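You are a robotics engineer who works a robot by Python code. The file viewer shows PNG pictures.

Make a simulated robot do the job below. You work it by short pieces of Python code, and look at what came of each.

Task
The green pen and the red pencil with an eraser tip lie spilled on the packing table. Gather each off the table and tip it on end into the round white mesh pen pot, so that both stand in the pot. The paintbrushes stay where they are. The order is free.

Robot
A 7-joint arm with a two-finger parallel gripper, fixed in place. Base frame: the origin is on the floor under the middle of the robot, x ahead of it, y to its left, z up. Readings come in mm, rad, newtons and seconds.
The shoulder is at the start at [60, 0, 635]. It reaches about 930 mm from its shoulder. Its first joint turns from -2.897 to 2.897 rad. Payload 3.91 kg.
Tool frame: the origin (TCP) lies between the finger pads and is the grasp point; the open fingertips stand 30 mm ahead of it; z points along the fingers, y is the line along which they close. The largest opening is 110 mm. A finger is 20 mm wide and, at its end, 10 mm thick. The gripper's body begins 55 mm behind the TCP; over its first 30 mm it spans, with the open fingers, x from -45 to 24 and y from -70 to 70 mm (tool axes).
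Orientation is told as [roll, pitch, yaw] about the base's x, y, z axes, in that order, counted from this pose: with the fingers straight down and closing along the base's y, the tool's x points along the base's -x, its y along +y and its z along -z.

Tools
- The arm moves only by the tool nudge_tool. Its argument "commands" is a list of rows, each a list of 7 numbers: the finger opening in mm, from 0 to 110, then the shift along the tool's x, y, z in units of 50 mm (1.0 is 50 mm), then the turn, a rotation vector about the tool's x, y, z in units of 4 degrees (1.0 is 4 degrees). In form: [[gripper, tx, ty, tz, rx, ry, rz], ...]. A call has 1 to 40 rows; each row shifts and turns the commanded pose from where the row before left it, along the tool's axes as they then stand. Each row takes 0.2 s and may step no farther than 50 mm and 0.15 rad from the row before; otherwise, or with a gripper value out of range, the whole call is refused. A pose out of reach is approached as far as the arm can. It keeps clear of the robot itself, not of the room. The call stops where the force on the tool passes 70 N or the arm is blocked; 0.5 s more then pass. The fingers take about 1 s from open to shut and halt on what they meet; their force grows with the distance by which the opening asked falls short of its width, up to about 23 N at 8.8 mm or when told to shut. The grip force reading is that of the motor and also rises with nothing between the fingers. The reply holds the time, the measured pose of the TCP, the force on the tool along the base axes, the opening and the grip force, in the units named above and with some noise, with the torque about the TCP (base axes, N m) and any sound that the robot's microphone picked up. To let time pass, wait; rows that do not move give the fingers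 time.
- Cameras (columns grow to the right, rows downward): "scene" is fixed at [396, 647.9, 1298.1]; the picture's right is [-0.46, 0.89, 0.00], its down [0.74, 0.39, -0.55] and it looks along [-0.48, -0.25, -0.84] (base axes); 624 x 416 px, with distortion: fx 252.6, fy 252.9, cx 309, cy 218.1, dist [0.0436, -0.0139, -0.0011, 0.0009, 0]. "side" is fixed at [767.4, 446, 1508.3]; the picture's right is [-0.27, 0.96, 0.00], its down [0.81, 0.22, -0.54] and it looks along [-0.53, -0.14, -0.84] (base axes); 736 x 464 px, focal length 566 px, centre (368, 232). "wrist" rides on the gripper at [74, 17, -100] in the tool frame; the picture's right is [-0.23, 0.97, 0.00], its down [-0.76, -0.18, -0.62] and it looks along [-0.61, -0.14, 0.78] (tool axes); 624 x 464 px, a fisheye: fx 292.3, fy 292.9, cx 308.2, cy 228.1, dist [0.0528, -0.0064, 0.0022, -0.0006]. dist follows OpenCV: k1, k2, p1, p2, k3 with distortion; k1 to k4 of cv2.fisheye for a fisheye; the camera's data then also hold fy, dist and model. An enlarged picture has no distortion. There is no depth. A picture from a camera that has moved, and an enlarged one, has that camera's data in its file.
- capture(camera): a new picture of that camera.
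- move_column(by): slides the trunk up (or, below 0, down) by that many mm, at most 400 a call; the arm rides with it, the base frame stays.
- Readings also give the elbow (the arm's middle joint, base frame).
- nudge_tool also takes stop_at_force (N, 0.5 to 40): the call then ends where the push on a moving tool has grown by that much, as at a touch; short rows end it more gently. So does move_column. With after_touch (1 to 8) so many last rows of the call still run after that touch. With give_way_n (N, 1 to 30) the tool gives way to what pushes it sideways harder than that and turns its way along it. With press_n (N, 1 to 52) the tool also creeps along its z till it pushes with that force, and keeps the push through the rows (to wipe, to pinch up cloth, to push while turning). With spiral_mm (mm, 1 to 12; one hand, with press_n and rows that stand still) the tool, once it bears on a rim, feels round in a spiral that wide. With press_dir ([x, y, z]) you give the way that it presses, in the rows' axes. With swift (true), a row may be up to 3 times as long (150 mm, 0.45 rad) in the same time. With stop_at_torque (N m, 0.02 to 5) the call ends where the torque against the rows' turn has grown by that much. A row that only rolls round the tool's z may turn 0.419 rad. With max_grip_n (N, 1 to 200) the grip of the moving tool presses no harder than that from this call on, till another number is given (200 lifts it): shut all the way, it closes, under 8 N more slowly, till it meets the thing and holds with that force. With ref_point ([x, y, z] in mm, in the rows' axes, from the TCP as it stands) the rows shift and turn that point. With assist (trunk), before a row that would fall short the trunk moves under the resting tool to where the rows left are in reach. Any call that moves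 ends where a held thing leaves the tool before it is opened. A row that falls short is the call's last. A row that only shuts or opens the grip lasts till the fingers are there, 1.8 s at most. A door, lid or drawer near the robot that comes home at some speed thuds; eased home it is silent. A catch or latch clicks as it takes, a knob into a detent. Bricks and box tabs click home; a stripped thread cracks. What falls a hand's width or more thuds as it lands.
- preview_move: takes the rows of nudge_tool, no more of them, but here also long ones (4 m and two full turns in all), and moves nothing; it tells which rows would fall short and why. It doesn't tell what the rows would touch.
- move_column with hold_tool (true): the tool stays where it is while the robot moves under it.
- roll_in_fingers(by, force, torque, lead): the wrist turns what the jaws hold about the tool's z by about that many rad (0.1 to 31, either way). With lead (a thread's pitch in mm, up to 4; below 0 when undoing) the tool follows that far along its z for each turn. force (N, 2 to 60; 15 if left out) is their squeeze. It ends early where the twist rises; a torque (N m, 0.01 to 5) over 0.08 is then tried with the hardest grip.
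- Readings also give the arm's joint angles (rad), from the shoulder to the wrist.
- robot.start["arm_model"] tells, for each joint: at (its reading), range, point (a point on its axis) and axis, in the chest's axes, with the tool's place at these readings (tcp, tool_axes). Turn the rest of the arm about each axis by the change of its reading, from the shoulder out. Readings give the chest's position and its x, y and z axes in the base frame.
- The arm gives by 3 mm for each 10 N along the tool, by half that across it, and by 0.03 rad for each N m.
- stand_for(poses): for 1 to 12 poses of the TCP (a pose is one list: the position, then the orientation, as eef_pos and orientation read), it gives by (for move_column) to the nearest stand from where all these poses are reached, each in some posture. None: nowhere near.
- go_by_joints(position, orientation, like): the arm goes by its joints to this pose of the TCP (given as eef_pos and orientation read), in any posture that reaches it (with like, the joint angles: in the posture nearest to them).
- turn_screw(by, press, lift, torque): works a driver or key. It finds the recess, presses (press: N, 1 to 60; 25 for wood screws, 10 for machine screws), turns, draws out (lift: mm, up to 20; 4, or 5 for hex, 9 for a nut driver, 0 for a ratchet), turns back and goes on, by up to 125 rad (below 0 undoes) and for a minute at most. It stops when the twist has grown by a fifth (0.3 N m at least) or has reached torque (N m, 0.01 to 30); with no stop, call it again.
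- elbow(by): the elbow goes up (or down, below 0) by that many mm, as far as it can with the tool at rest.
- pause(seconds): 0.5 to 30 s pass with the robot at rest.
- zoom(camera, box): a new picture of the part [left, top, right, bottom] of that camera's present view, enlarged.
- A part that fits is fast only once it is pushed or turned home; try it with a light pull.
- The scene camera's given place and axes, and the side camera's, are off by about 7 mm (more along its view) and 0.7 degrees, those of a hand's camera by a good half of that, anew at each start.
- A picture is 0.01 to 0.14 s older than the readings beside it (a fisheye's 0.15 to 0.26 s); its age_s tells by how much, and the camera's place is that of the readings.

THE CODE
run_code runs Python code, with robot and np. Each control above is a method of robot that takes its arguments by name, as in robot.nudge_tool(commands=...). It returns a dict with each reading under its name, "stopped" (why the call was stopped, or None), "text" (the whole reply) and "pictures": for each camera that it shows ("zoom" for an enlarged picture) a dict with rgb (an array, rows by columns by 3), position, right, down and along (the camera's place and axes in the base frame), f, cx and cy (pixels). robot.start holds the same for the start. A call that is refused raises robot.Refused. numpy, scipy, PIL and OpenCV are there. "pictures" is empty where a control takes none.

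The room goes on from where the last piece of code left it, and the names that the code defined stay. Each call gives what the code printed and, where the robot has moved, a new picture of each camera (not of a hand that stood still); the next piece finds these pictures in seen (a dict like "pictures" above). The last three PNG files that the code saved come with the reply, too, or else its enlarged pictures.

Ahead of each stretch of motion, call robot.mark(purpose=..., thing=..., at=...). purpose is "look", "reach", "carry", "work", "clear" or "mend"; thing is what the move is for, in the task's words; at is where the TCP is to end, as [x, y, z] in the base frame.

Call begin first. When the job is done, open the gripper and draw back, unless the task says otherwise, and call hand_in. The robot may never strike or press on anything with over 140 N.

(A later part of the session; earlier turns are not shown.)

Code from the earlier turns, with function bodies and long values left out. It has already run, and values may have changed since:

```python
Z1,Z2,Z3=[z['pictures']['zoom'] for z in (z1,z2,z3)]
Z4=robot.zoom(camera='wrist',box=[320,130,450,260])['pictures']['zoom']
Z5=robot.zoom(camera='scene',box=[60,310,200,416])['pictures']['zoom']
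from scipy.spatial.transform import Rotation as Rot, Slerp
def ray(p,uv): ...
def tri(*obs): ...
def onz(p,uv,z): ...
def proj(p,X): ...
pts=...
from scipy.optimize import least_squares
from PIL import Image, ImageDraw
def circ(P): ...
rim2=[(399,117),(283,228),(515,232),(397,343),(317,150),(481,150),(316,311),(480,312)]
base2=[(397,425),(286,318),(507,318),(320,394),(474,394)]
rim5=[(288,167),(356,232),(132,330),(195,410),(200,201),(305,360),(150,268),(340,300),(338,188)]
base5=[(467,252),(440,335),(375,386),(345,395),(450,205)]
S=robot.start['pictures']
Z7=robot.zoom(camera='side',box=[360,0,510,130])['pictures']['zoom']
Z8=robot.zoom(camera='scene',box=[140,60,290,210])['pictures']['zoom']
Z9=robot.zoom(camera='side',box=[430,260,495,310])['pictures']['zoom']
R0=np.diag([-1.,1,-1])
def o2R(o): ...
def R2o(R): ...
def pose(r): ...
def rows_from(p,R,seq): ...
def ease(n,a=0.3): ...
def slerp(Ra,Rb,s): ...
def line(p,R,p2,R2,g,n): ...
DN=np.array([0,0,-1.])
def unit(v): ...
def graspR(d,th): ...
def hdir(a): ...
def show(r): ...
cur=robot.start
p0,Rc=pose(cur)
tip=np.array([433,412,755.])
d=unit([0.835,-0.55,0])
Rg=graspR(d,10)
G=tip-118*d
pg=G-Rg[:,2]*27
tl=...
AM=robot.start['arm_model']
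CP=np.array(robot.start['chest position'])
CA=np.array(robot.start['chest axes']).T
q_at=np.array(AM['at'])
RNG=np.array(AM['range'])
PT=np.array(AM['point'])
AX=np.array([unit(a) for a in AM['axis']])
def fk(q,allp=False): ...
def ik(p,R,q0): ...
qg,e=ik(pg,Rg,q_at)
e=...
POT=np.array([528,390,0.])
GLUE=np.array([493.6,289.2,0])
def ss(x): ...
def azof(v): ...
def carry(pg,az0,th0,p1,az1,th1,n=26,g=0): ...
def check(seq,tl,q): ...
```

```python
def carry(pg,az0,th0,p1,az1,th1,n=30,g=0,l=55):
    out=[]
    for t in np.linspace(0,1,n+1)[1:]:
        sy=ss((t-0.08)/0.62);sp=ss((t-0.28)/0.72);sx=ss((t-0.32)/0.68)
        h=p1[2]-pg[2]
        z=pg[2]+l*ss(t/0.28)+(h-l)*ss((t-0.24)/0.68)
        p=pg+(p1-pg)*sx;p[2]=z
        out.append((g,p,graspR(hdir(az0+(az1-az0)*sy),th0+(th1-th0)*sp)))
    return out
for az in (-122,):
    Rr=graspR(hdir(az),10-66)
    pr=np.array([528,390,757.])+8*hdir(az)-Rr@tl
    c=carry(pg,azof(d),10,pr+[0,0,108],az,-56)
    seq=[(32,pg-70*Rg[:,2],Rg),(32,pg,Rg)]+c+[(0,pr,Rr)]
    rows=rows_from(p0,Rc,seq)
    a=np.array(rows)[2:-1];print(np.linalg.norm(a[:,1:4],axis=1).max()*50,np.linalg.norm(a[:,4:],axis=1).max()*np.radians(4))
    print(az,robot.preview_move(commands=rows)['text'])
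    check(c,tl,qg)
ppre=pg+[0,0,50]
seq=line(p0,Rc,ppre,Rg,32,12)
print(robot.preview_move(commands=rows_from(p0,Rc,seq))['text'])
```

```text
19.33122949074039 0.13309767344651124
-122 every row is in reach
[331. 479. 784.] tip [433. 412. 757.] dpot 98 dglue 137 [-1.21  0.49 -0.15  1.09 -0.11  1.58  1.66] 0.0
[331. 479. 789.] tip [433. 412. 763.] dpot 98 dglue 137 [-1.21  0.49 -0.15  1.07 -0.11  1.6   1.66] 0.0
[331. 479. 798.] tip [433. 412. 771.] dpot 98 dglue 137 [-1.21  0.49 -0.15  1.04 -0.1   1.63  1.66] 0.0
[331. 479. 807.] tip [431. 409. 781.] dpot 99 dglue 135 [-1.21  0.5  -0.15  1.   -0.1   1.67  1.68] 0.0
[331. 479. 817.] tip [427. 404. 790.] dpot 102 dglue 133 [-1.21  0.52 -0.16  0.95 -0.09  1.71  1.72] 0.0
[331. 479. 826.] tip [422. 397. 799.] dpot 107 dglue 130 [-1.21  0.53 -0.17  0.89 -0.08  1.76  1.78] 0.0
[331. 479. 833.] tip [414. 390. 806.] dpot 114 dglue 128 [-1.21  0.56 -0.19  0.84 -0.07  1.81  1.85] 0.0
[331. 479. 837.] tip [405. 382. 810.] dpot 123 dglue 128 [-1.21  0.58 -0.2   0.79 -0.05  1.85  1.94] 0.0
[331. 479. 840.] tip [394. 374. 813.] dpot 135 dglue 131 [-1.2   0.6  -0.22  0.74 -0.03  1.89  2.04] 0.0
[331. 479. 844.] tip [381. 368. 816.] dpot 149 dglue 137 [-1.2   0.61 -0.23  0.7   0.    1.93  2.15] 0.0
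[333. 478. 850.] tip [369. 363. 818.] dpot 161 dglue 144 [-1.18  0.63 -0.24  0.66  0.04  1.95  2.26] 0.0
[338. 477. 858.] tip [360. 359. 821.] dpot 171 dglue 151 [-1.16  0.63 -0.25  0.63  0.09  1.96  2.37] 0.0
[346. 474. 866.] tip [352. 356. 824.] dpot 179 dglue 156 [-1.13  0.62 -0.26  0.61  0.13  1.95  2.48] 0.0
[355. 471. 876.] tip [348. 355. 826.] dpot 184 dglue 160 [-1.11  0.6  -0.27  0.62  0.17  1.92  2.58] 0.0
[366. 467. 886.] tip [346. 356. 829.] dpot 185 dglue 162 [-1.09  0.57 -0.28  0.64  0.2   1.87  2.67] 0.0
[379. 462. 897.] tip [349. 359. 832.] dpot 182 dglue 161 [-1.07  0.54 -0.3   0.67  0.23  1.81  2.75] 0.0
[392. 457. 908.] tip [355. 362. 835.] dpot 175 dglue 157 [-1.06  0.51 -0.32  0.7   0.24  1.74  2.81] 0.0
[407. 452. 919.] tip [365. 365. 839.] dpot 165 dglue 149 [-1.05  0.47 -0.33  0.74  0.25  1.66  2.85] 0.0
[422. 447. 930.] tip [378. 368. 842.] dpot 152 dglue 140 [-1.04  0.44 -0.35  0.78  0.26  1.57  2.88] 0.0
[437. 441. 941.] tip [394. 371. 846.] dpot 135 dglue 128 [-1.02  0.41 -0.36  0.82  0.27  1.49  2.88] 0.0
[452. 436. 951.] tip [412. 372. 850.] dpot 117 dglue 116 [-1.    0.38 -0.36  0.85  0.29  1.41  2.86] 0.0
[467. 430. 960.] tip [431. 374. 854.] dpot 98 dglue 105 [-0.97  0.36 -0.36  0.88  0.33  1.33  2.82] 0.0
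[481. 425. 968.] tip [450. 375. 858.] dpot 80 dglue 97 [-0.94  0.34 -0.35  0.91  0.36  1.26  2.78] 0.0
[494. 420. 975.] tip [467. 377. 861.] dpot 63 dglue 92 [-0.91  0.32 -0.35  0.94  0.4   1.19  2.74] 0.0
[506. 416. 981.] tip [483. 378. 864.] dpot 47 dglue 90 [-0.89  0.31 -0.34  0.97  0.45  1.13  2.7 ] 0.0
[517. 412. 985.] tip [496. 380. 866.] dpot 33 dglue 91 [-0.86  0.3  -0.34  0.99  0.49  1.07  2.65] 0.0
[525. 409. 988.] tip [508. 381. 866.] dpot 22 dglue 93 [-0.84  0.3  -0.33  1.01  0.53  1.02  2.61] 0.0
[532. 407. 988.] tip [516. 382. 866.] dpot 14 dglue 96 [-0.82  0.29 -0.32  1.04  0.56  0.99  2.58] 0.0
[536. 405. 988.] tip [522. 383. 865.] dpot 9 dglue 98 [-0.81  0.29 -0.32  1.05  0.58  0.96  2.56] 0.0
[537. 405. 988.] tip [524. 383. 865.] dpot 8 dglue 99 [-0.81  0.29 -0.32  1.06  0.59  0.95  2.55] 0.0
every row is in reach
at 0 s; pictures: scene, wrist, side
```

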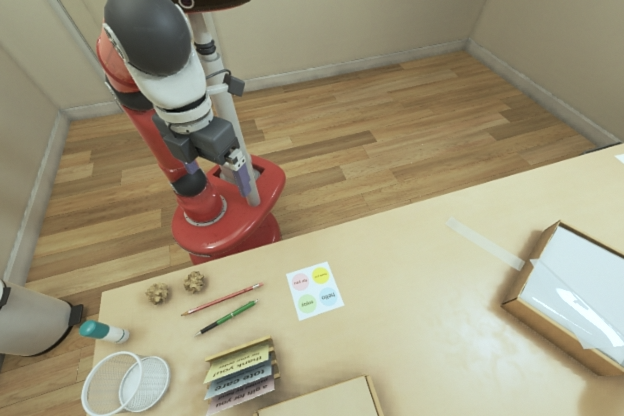

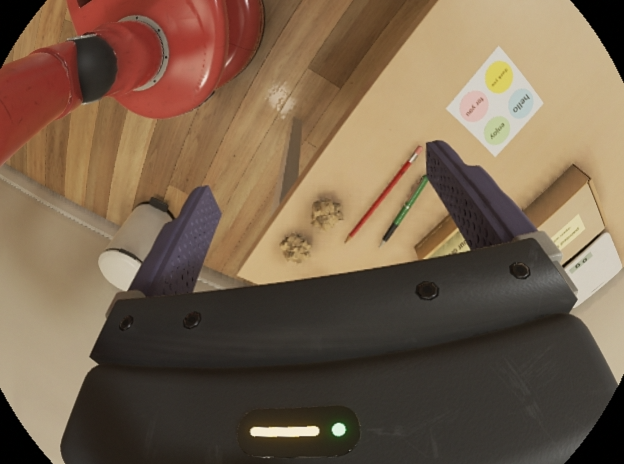

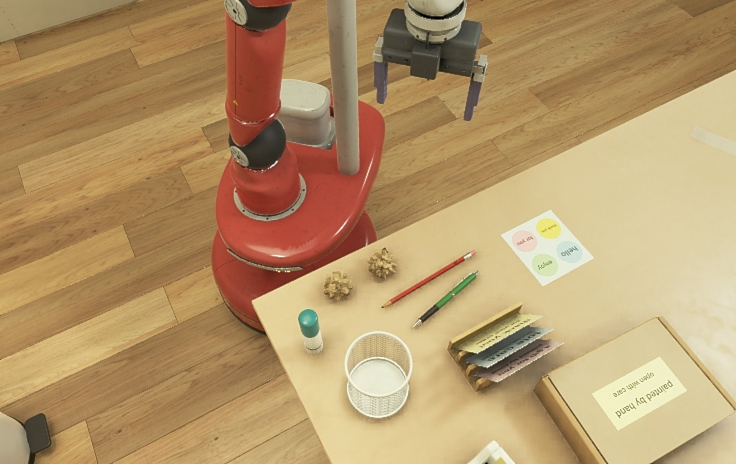

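```python
ppre=pg+[0,0,40]
robot.mark(purpose='reach',thing='green pen',at=[float(v) for v in pg])
cur=robot.nudge_tool(commands=rows_from(p0,Rc,line(p0,Rc,ppre,Rg,32,11)));show(cur)
cmdp,cmdR=ppre.copy(),Rg.copy()
print(ppre,R2o(Rg))
```

```text
time: 3.4
eef_pos: [331.1, 478.9, 823.2]
orientation: [0.003, -0.173, -0.58]
wrist_force: [1.1, 0.0, 0.0]
torque: [-0.01, 0.01, 0.02]
width: 31.7
finger_force: 0.0
joint angles: [-1.171, 0.496, -0.103, 0.951, -0.124, 1.705, 1.646]
elbow: [146.0, 193.8, 944.6]
joints allow a turn about the tool's z of: [1.396, -4.887]
trunk travel left (down, up): [-190.0, 0.0]
chest position: [0.7, 2.0, 634.5]
chest axes: [[1.0, 0.0, -0.0009], [0.0, 1.0, -0.0038], [0.0009, 0.0038, 1.0]]
[330.541 479.488 821.59 ] [-0.    -0.175 -0.582]
at 3 s; pictures: scene, wrist, side
```

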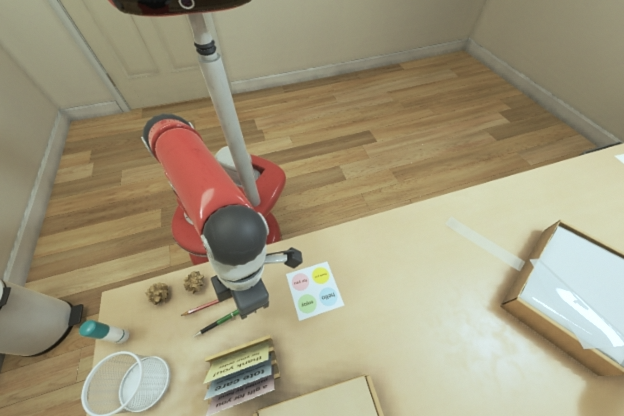

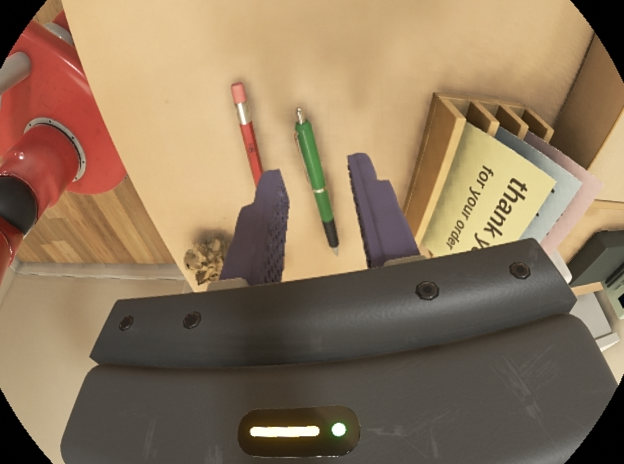

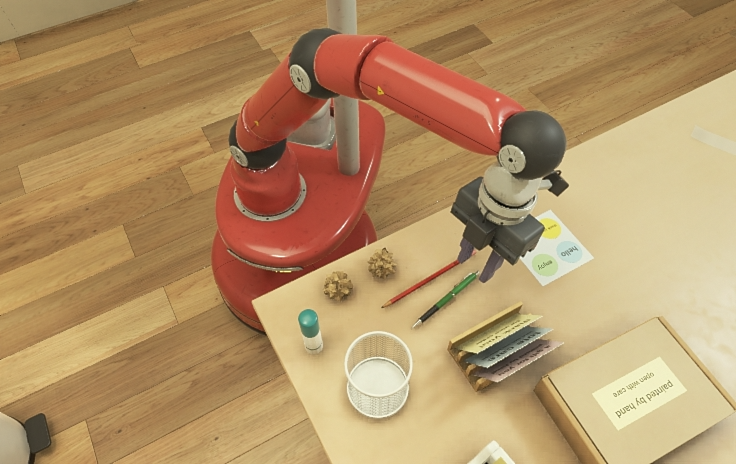

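```python
cur1=cur;S1=dict(seen)
W1=robot.zoom(camera='wrist',box=[210,70,410,270])['pictures']['zoom']
D1=robot.zoom(camera='side',box=[400,225,540,335])['pictures']['zoom']
def overlay(p,r,name,extra=None):
    im=Image.fromarray(p['rgb'].astype('uint8')).resize((p['rgb'].shape[1]*2,p['rgb'].shape[0]*2),Image.LANCZOS);dr=ImageDraw.Draw(im)
    P,R=pose(r);w=r['width']/2
    for s in(-1,1):
        c=np.array([[10,s*w,0],[10,s*w,30],[-10,s*w,30],[-10,s*(w+10),30],[10,s*(w+10),30],[10,s*w,30]])
        uv=proj(p,P+c@R.T)*2;dr.line([tuple(u) for u in uv],fill=(0,255,255))
    if extra is not None:
        for u in proj(p,np.array(extra))*2: dr.ellipse([u[0]-2,u[1]-2,u[0]+2,u[1]+2],fill=(255,0,255))
    im.save(name)
overlay(W1,cur,'a.png',[tip,G]);overlay(D1,cur,'b.png',[tip,G]);overlay(Z7,robot.start,'c.png')
```

```text
at 3 s; pictures: a.png, b.png, c.png
```

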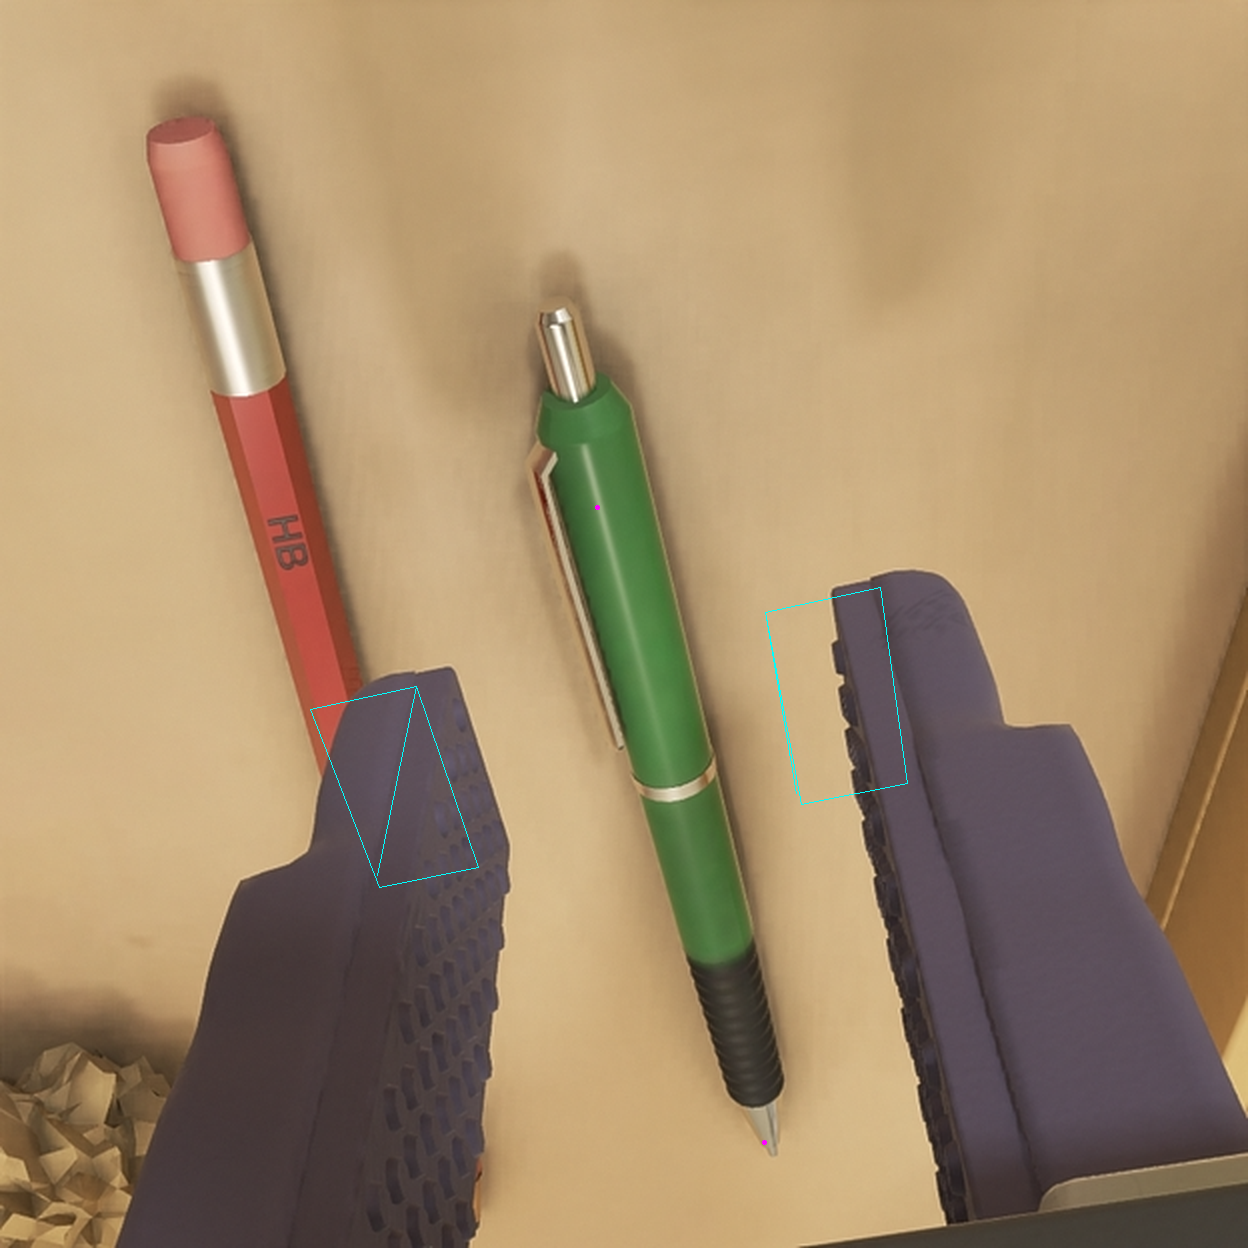

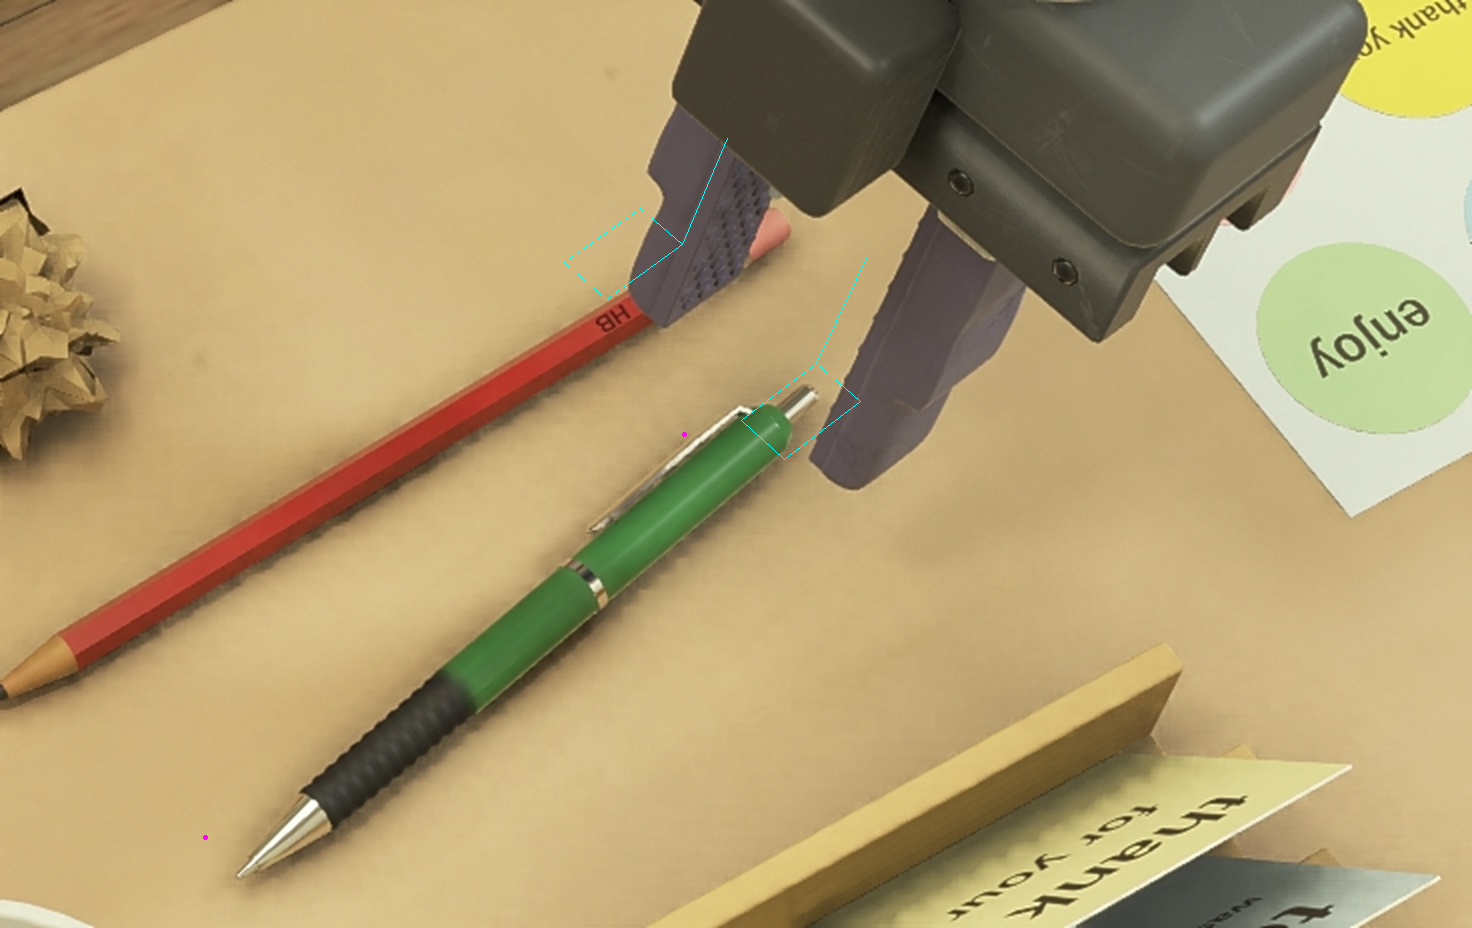

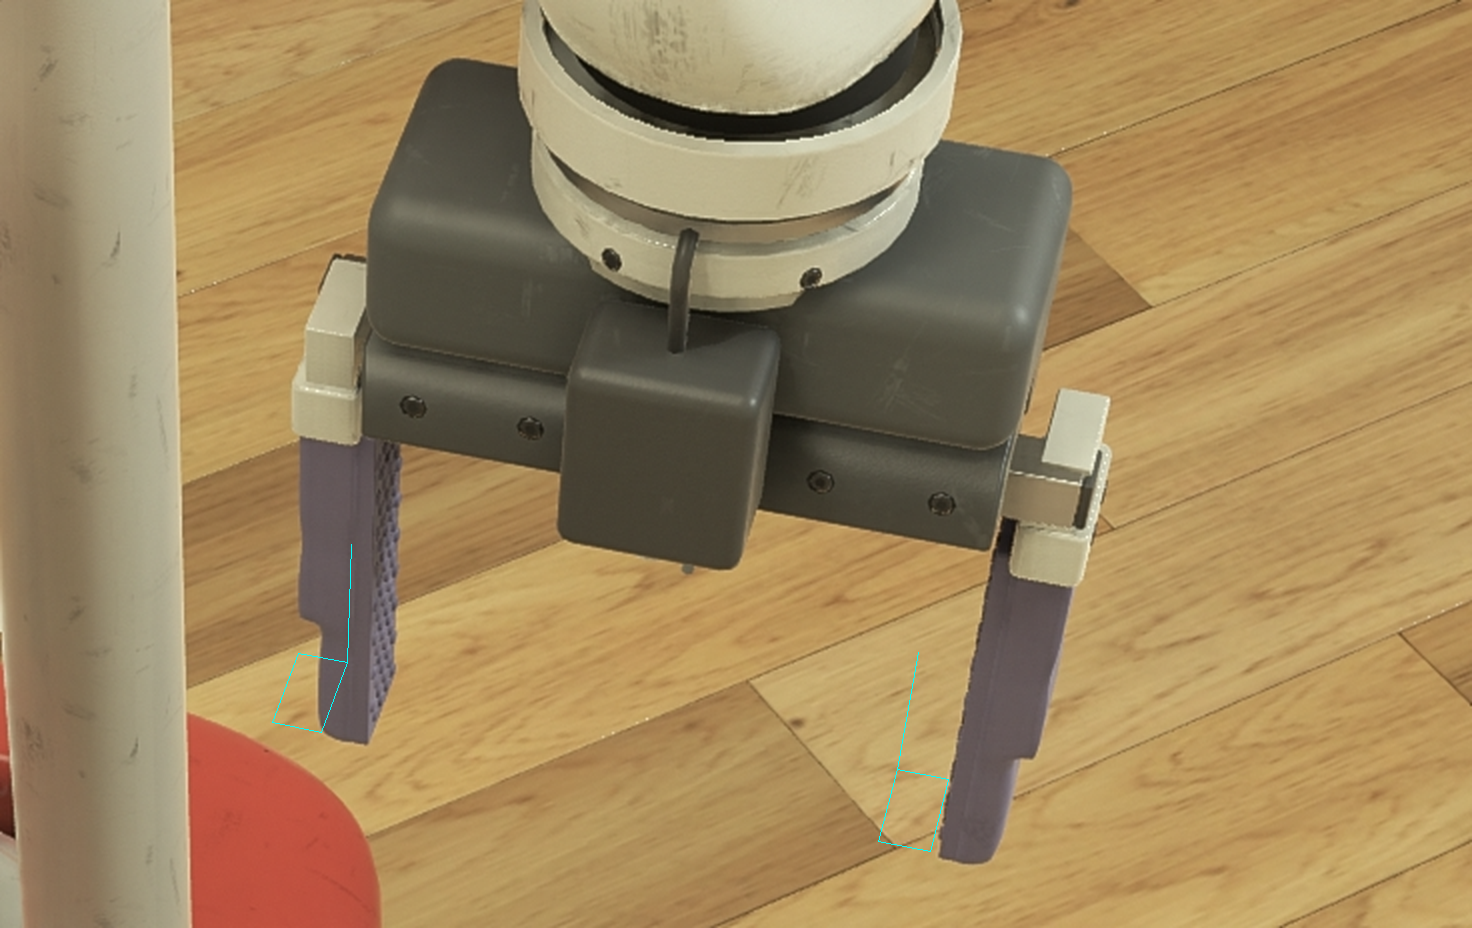

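```python
h=lambda u,v:((u-.5)/2,(v-.5)/2)
st=robot.start
OBS={ # name: list of (cam, picture, reading, uv, sigma px)
'pencil tip':[('side',Z1,st,(152,313),1.5),('scene',Z3,st,(121,262),1.5),('wrist',Z4,st,(108,536),1.5)],
'pencil end':[('side',Z1,st,(531,87),2),('scene',Z3,st,(476,127),1.5),('wrist',Z4,st,(468,100),1.5),('wrist',W1,cur1,h(182,129),2)],
'pencil ferrule':[('side',Z1,st,(485,114),1.5),('scene',Z3,st,(431,144),1.5),('wrist',Z4,st,(407,174),1.5),('wrist',W1,cur1,h(249.5,383.5),2)],
'pen tip':[('side',Z1,st,(271,399),1.5),('scene',Z3,st,(170,356),1.5),('wrist',Z4,st,(258,560),1.5),('wrist',W1,cur1,h(773,1155),2)],
'pen ring':[('side',Z9,st,(269.5,317),3),('scene',Z3,st,(342,262),1.5),('wrist',Z4,st,(388.5,376),1.5),('wrist',W1,cur1,h(674.5,770),2)],
'pen end':[('side',Z9,st,(520,104),3),('scene',Z3,st,(456,198),1.5),('wrist',W1,cur1,h(556,312),2)],
}
for i,(a,b,c) in enumerate(zip([(551,209),(594,258),(542,286),(501,235)],[(327,262),(344,305),(299,320),(286,273)],[(498,46),(544,103),(496,157),(446,109)])):
    OBS['sheet%d'%i]=[('side',S['side'],st,a,.8),('scene',S['scene'],st,b,.8),('wrist',S['wrist'],st,c,.8)]
FO=[('wrist',W1,cur1,1,-1,h(454,667),2),('wrist',W1,cur1,-1,-1,h(510,845),3),('wrist',W1,cur1,1,1,h(832,588),2),
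('side',D1,cur1,-1,-1,h(666,328),1.5),('side',D1,cur1,1,-1,h(742,272),2),('side',D1,cur1,-1,1,h(809,460),1.5),
('side',Z7,st,-1,-1,h(369,744),1.5),('side',Z7,st,-1,1,h(939,857),1.5),
('wrist',Z4,st,1,1,(492,77),2),('wrist',Z4,st,-1,1,(485,236),3),('wrist',S['wrist'],st,1,-1,(207,185),1),
('scene',Z8,st,-1,-1,(245,316),2),('scene',Z8,st,1,-1,(268,295),2)]
CI={'side':0,'scene':1,'wrist':2}
def corr(cam,p,r,x=None):
    x=XC if x is None else x
    t=x[CI[cam]*6:CI[cam]*6+3];w=x[CI[cam]*6+3:CI[cam]*6+6]/1000
    if cam=='wrist':
        R=pose(r)[1];t=R@t;w=R@w
    M=Rot.from_rotvec(w).as_matrix();q=dict(p);q['position']=p['position']+t
    for k in('right','down','along'): q[k]=M@p[k]
    return q
def bundle():
    names=list(OBS)
    x0=np.r_[np.zeros(18),1,10,30,np.concatenate([tri(*[(o[1],o[3]) for o in OBS[n]])[0] for n in names])]
    def f(x):
        r=[x[0:3]/6,x[3:6]/9,x[6:9]/6,x[9:12]/9,x[12:15]/3.5,x[15:18]/5,[(x[18]-1)/1,(x[19]-10)/1,(x[20]-30)/.5]]
        for i,n in enumerate(names):
            X=x[21+3*i:24+3*i]
            for cam,p,rd,uv,s in OBS[n]: r.append((proj(corr(cam,p,rd,x),X)[0]-uv)/s)
        for cam,p,rd,sx,sy,uv,s in FO:
            P,R=pose(rd);X=P+R@np.array([sx*x[19],sy*(rd['width']/2+x[18]),x[20]])
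            r.append((proj(corr(cam,p,rd,x),X)[0]-uv)/s)
        return np.concatenate(r)
    s=least_squares(f,x0,loss='soft_l1');C=np.sqrt(np.diag(np.linalg.inv(s.jac.T@s.jac)))
    print('rms',np.sqrt(np.mean(s.fun**2)),np.abs(s.fun).max());print(s.x[:18].reshape(3,6),s.x[18:21])
    out={}
    for i,n in enumerate(names): out[n]=s.x[21+3*i:24+3*i];print(n,out[n].round(1),C[21+3*i:24+3*i].round(1))
    return s.x[:18],out
XC,PTS=bundle()
for z in (745,750,755):
    print(z,circ([onz(corr('side',Z2,st),u,z) for u in base2])[:2],circ([onz(corr('scene',Z5,st),u,z) for u in base5])[:2])
for z in (835,840,845,850):
    print(z,circ([onz(corr('side',Z2,st),u,z) for u in rim2])[:2],circ([onz(corr('scene',Z5,st),u,z) for u in rim5])[:2])
```

```text
rms 0.6667545864918555 2.629488176361008
[[-4.32  -1.908 -7.531 -7.039  3.991  9.946]
 [ 0.876  1.56   6.031 -0.99  -2.999 -3.81 ]
 [-2.12  -4.443  1.109  3.043  3.256 -9.859]] [ 0.651  9.656 29.985]
pencil tip [412.9 359.8 753.9] [0.6 0.6 1.2]
pencil end [280.8 474.2 754. ] [0.5 0.5 1.1]
pencil ferrule [298.6 458.7 754.5] [0.5 0.5 1. ]
pen tip [434.  408.7 755.2] [0.6 0.5 1.1]
pen ring [364.9 453.4 755.7] [0.5 0.5 0.9]
pen end [315.5 485.2 755.5] [0.5 0.4 1. ]
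sheet0 [167.5 577.6 751.3] [1.1 1.3 2.2]
sheet1 [240.9 651.7 751.7] [1.1 1.2 2.1]
sheet2 [311.3 581.  751.8] [1.1 1.3 2.1]
sheet3 [237.8 507.5 751.4] [1.  1.  2.1]
745 (array([525.161, 385.369]), np.float64(41.91127573802491)) (array([529.304, 382.469]), np.float64(41.32652274775266))
750 (array([526.735, 385.758]), np.float64(41.634000104682976)) (array([528.12 , 384.857]), np.float64(40.95696235591019))
755 (array([528.309, 386.146]), np.float64(41.356724471337046)) (array([526.935, 387.244]), np.float64(40.58740196406197))
835 (array([524.566, 385.235]), np.float64(40.01654985423503)) (array([530.632, 379.508]), np.float64(40.653349859773385))
840 (array([526.358, 385.677]), np.float64(39.716021150610004)) (array([529.206, 382.386]), np.float64(40.22006615657688))
845 (array([528.149, 386.119]), np.float64(39.41549244700303)) (array([527.781, 385.263]), np.float64(39.78678245338011))
850 (array([529.94 , 386.561]), np.float64(39.11496374337956)) (array([526.355, 388.14 ]), np.float64(39.353498750178645))
at 3 s; pictures: none, as the robot has not moved
```

```python
POT=np.array([528,385.7,0.])
tip=PTS['pen tip'].copy();d=tip-PTS['pen end'];d[2]=0;d=unit(d)
Rg=graspR(d,10);G=tip-118*d-1.2*Rg[:,1];pg=G-Rg[:,2]*27.4;pg[2]=782.4
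p,R=pose(cur)
seq=[]
for s in ease(9):
    q=p+(pg-p)*min(1,s*2);q[2]=p[2]+(pg[2]-p[2])*s
    seq.append((32,q,slerp(R,Rg,min(1,2*s))))
robot.mark(purpose='reach',thing='green pen',at=[float(v) for v in pg])
cur=robot.nudge_tool(commands=rows_from(p,R,seq),stop_at_force=5);show(cur);print(pg,R2o(Rg))
```

```text
time: 5.9
eef_pos: [330.2, 473.7, 782.3]
orientation: [0.003, -0.173, -0.58]
wrist_force: [0.7, -0.7, 0.7]
torque: [0.0, -0.03, -0.05]
width: 31.7
finger_force: 0.1
joint angles: [-1.176, 0.454, -0.101, 1.138, -0.127, 1.562, 1.669]
elbow: [141.4, 180.6, 953.3]
joints allow a turn about the tool's z of: [1.396, -5.061]
trunk travel left (down, up): [-190.0, 0.0]
chest position: [0.7, 2.0, 634.5]
chest axes: [[1.0, 0.0, -0.0009], [0.0, 1.0, -0.0038], [0.0009, 0.0038, 1.0]]
[330.182 474.279 782.4  ] [-0.    -0.175 -0.573]
at 6 s; pictures: scene, wrist, side
```

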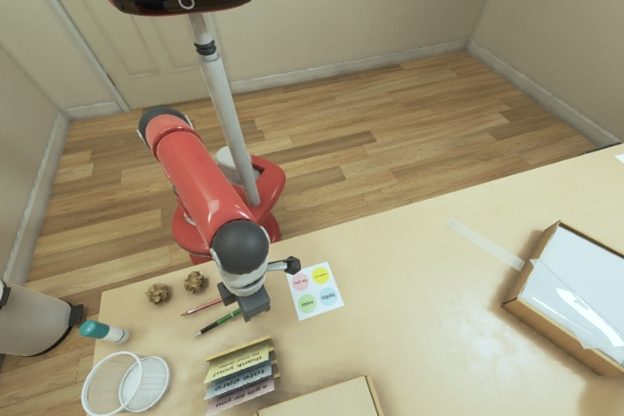

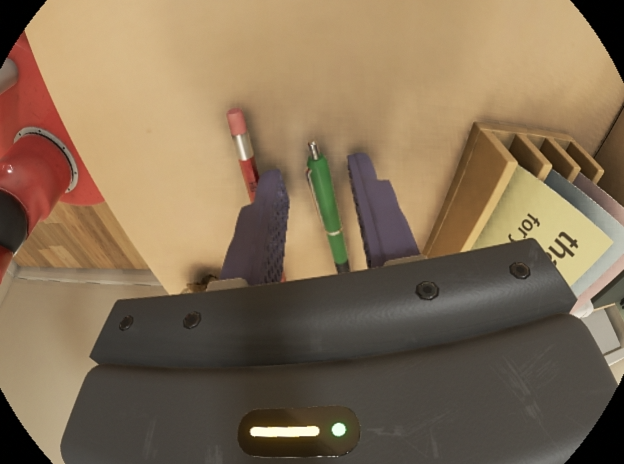

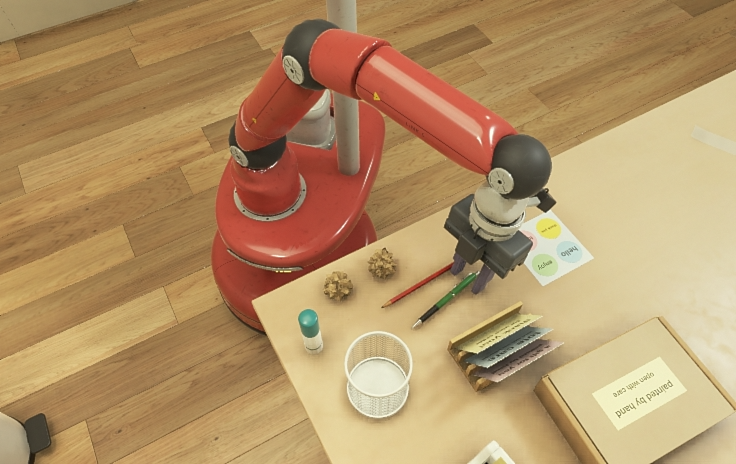

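```python
cur2=cur
W2=robot.zoom(camera='wrist',box=[210,90,410,290])['pictures']['zoom']
D2=robot.zoom(camera='side',box=[400,240,520,335])['pictures']['zoom']
ex=[PTS[k] for k in('pen tip','pen ring','pen end','pencil end','pencil ferrule')]
overlay(corr('wrist',W2,cur),cur,'a.png',ex);overlay(corr('side',D2,cur),cur,'b.png',ex)
```

```text
at 6 s; pictures: a.png, b.png
```

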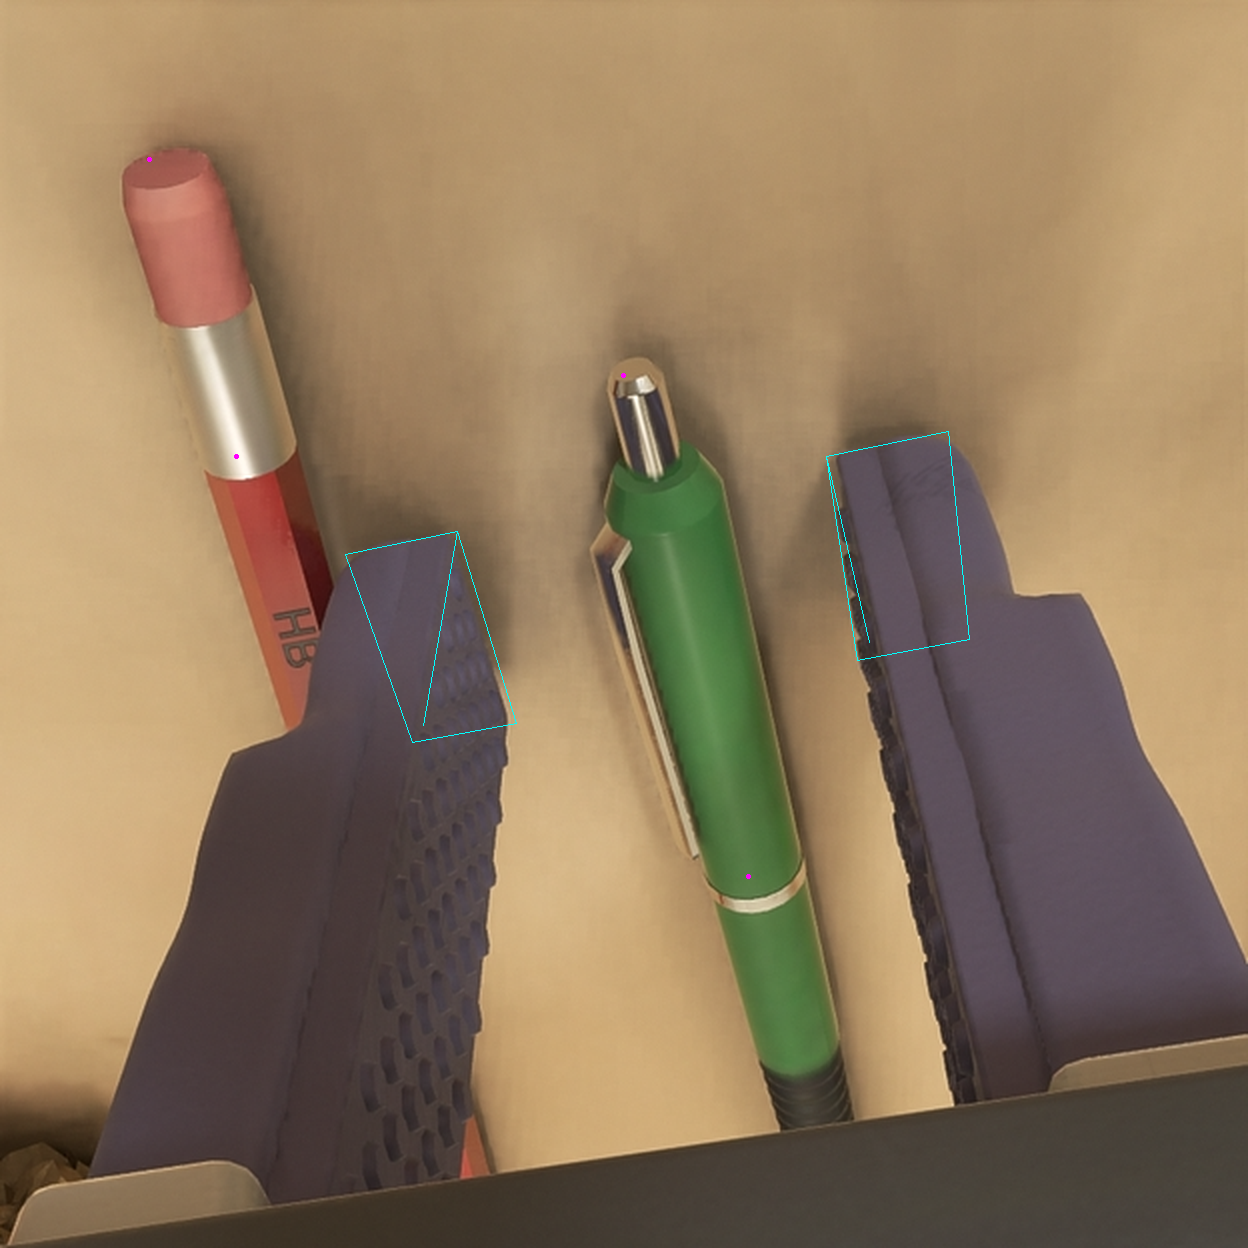

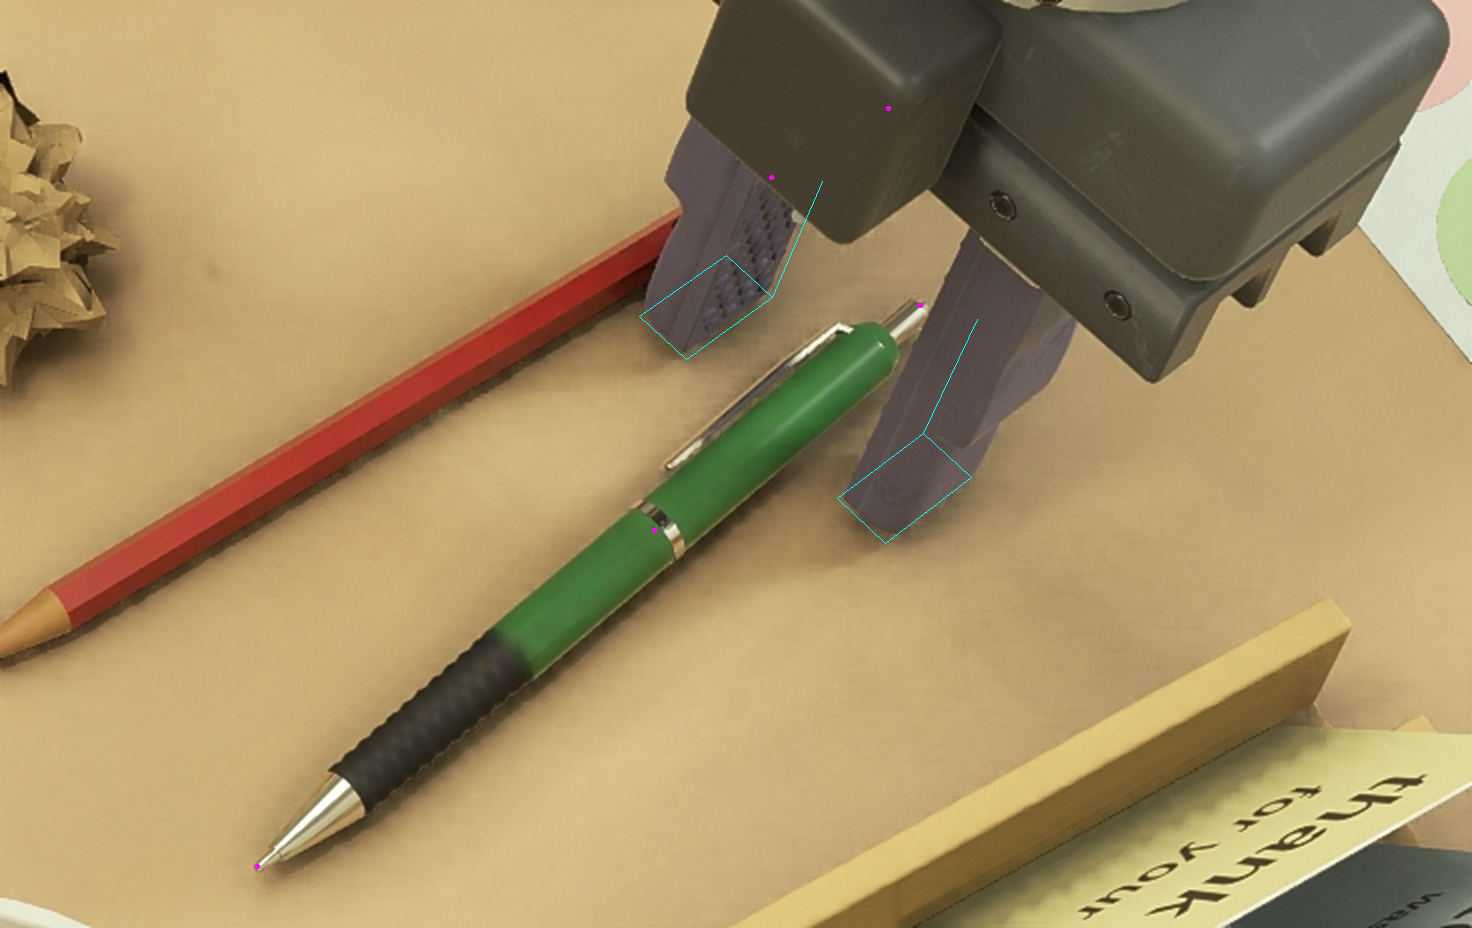

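```python
OBS['pencil end'].append(('wrist',W2,cur2,h(167,168),2.5))
OBS['pencil ferrule'].append(('wrist',W2,cur2,h(250,458),2.5))
OBS['pen end'].append(('wrist',W2,cur2,h(633,367),2.5))
OBS['pen ring'].append(('wrist',W2,cur2,h(756,877),2.5))
FO+= [('side',D2,cur2,-1,-1,h(683,355),2),('side',D2,cur2,1,-1,h(768,294),2),('side',D2,cur2,-1,1,h(843,493),2)]
XC,PTS=bundle()
P,R=pose(cur2)
for k,a,b in (('end',h(633,367),h(922,303)),('ring',h(756,877),h(659,529))):
    X,e=tri((corr('wrist',W2,cur2),a),(corr('side',D2,cur2),b));print(k,X,e,R.T@(X-P))
```

```text
rms 0.7275558140899542 2.757055132206048
[[-5.028 -4.059 -6.305 -5.02   2.228  8.07 ]
 [ 1.301  1.708  6.538 -0.715 -3.447 -5.322]
 [-1.9   -4.764  0.966  0.821  2.517 -8.721]] [ 0.635  9.698 29.983]
pencil tip [413.2 359.8 753.9] [0.6 0.6 1.1]
pencil end [281.3 474.5 754. ] [0.5 0.4 0.9]
pencil ferrule [299.  459.1 754.4] [0.4 0.4 0.8]
pen tip [434.3 408.7 755.3] [0.5 0.5 1. ]
pen ring [365.2 453.5 755.7] [0.4 0.4 0.8]
pen end [315.6 485.4 754.9] [0.4 0.4 0.9]
sheet0 [167.9 578.2 751.3] [1.  1.2 2.1]
sheet1 [241.5 652.3 751.9] [1.1 1.2 2.1]
sheet2 [311.8 581.4 752. ] [1.  1.3 2. ]
sheet3 [238.2 507.9 751.4] [1.  0.9 2. ]
end [315.363 485.701 755.088] [0.3, 0.3] [23.388  1.836 23.543]
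ring [365.047 453.937 756.045] [0.0, 0.0] [-34.862   2.468  32.753]
at 6 s; pictures: none, as the robot has not moved
```

```python
cur=robot.nudge_tool(commands=[[0,0,0,0,0,0,0]]);show(cur)
cur3=cur
W3=robot.zoom(camera='wrist',box=[250,110,390,280])['pictures']['zoom']
D3=robot.zoom(camera='side',box=[400,240,520,335])['pictures']['zoom']
overlay(corr('wrist',W3,cur),cur,'a.png',ex);overlay(corr('side',D3,cur),cur,'b.png',ex)
```

```text
time: 6.7
eef_pos: [330.1, 474.2, 782.3]
orientation: [0.001, -0.173, -0.58]
wrist_force: [-0.6, 0.1, 0.1]
mean force: [-0.13, 0.1, 0.1]
torque: [0.01, -0.02, -0.01]
width: 10.8
finger_force: 23.3
joint angles: [-1.176, 0.456, -0.101, 1.134, -0.126, 1.564, 1.669]
elbow: [138.7, 181.8, 957.8]
joints allow a turn about the tool's z of: [1.396, -5.061]
trunk travel left (down, up): [-190.0, 0.0]
chest position: [0.7, 2.0, 634.5]
chest axes: [[1.0, 0.0, -0.0009], [0.0, 1.0, -0.0039], [0.0009, 0.0039, 1.0]]
at 7 s; pictures: scene, wrist, side, a.png, b.png
```

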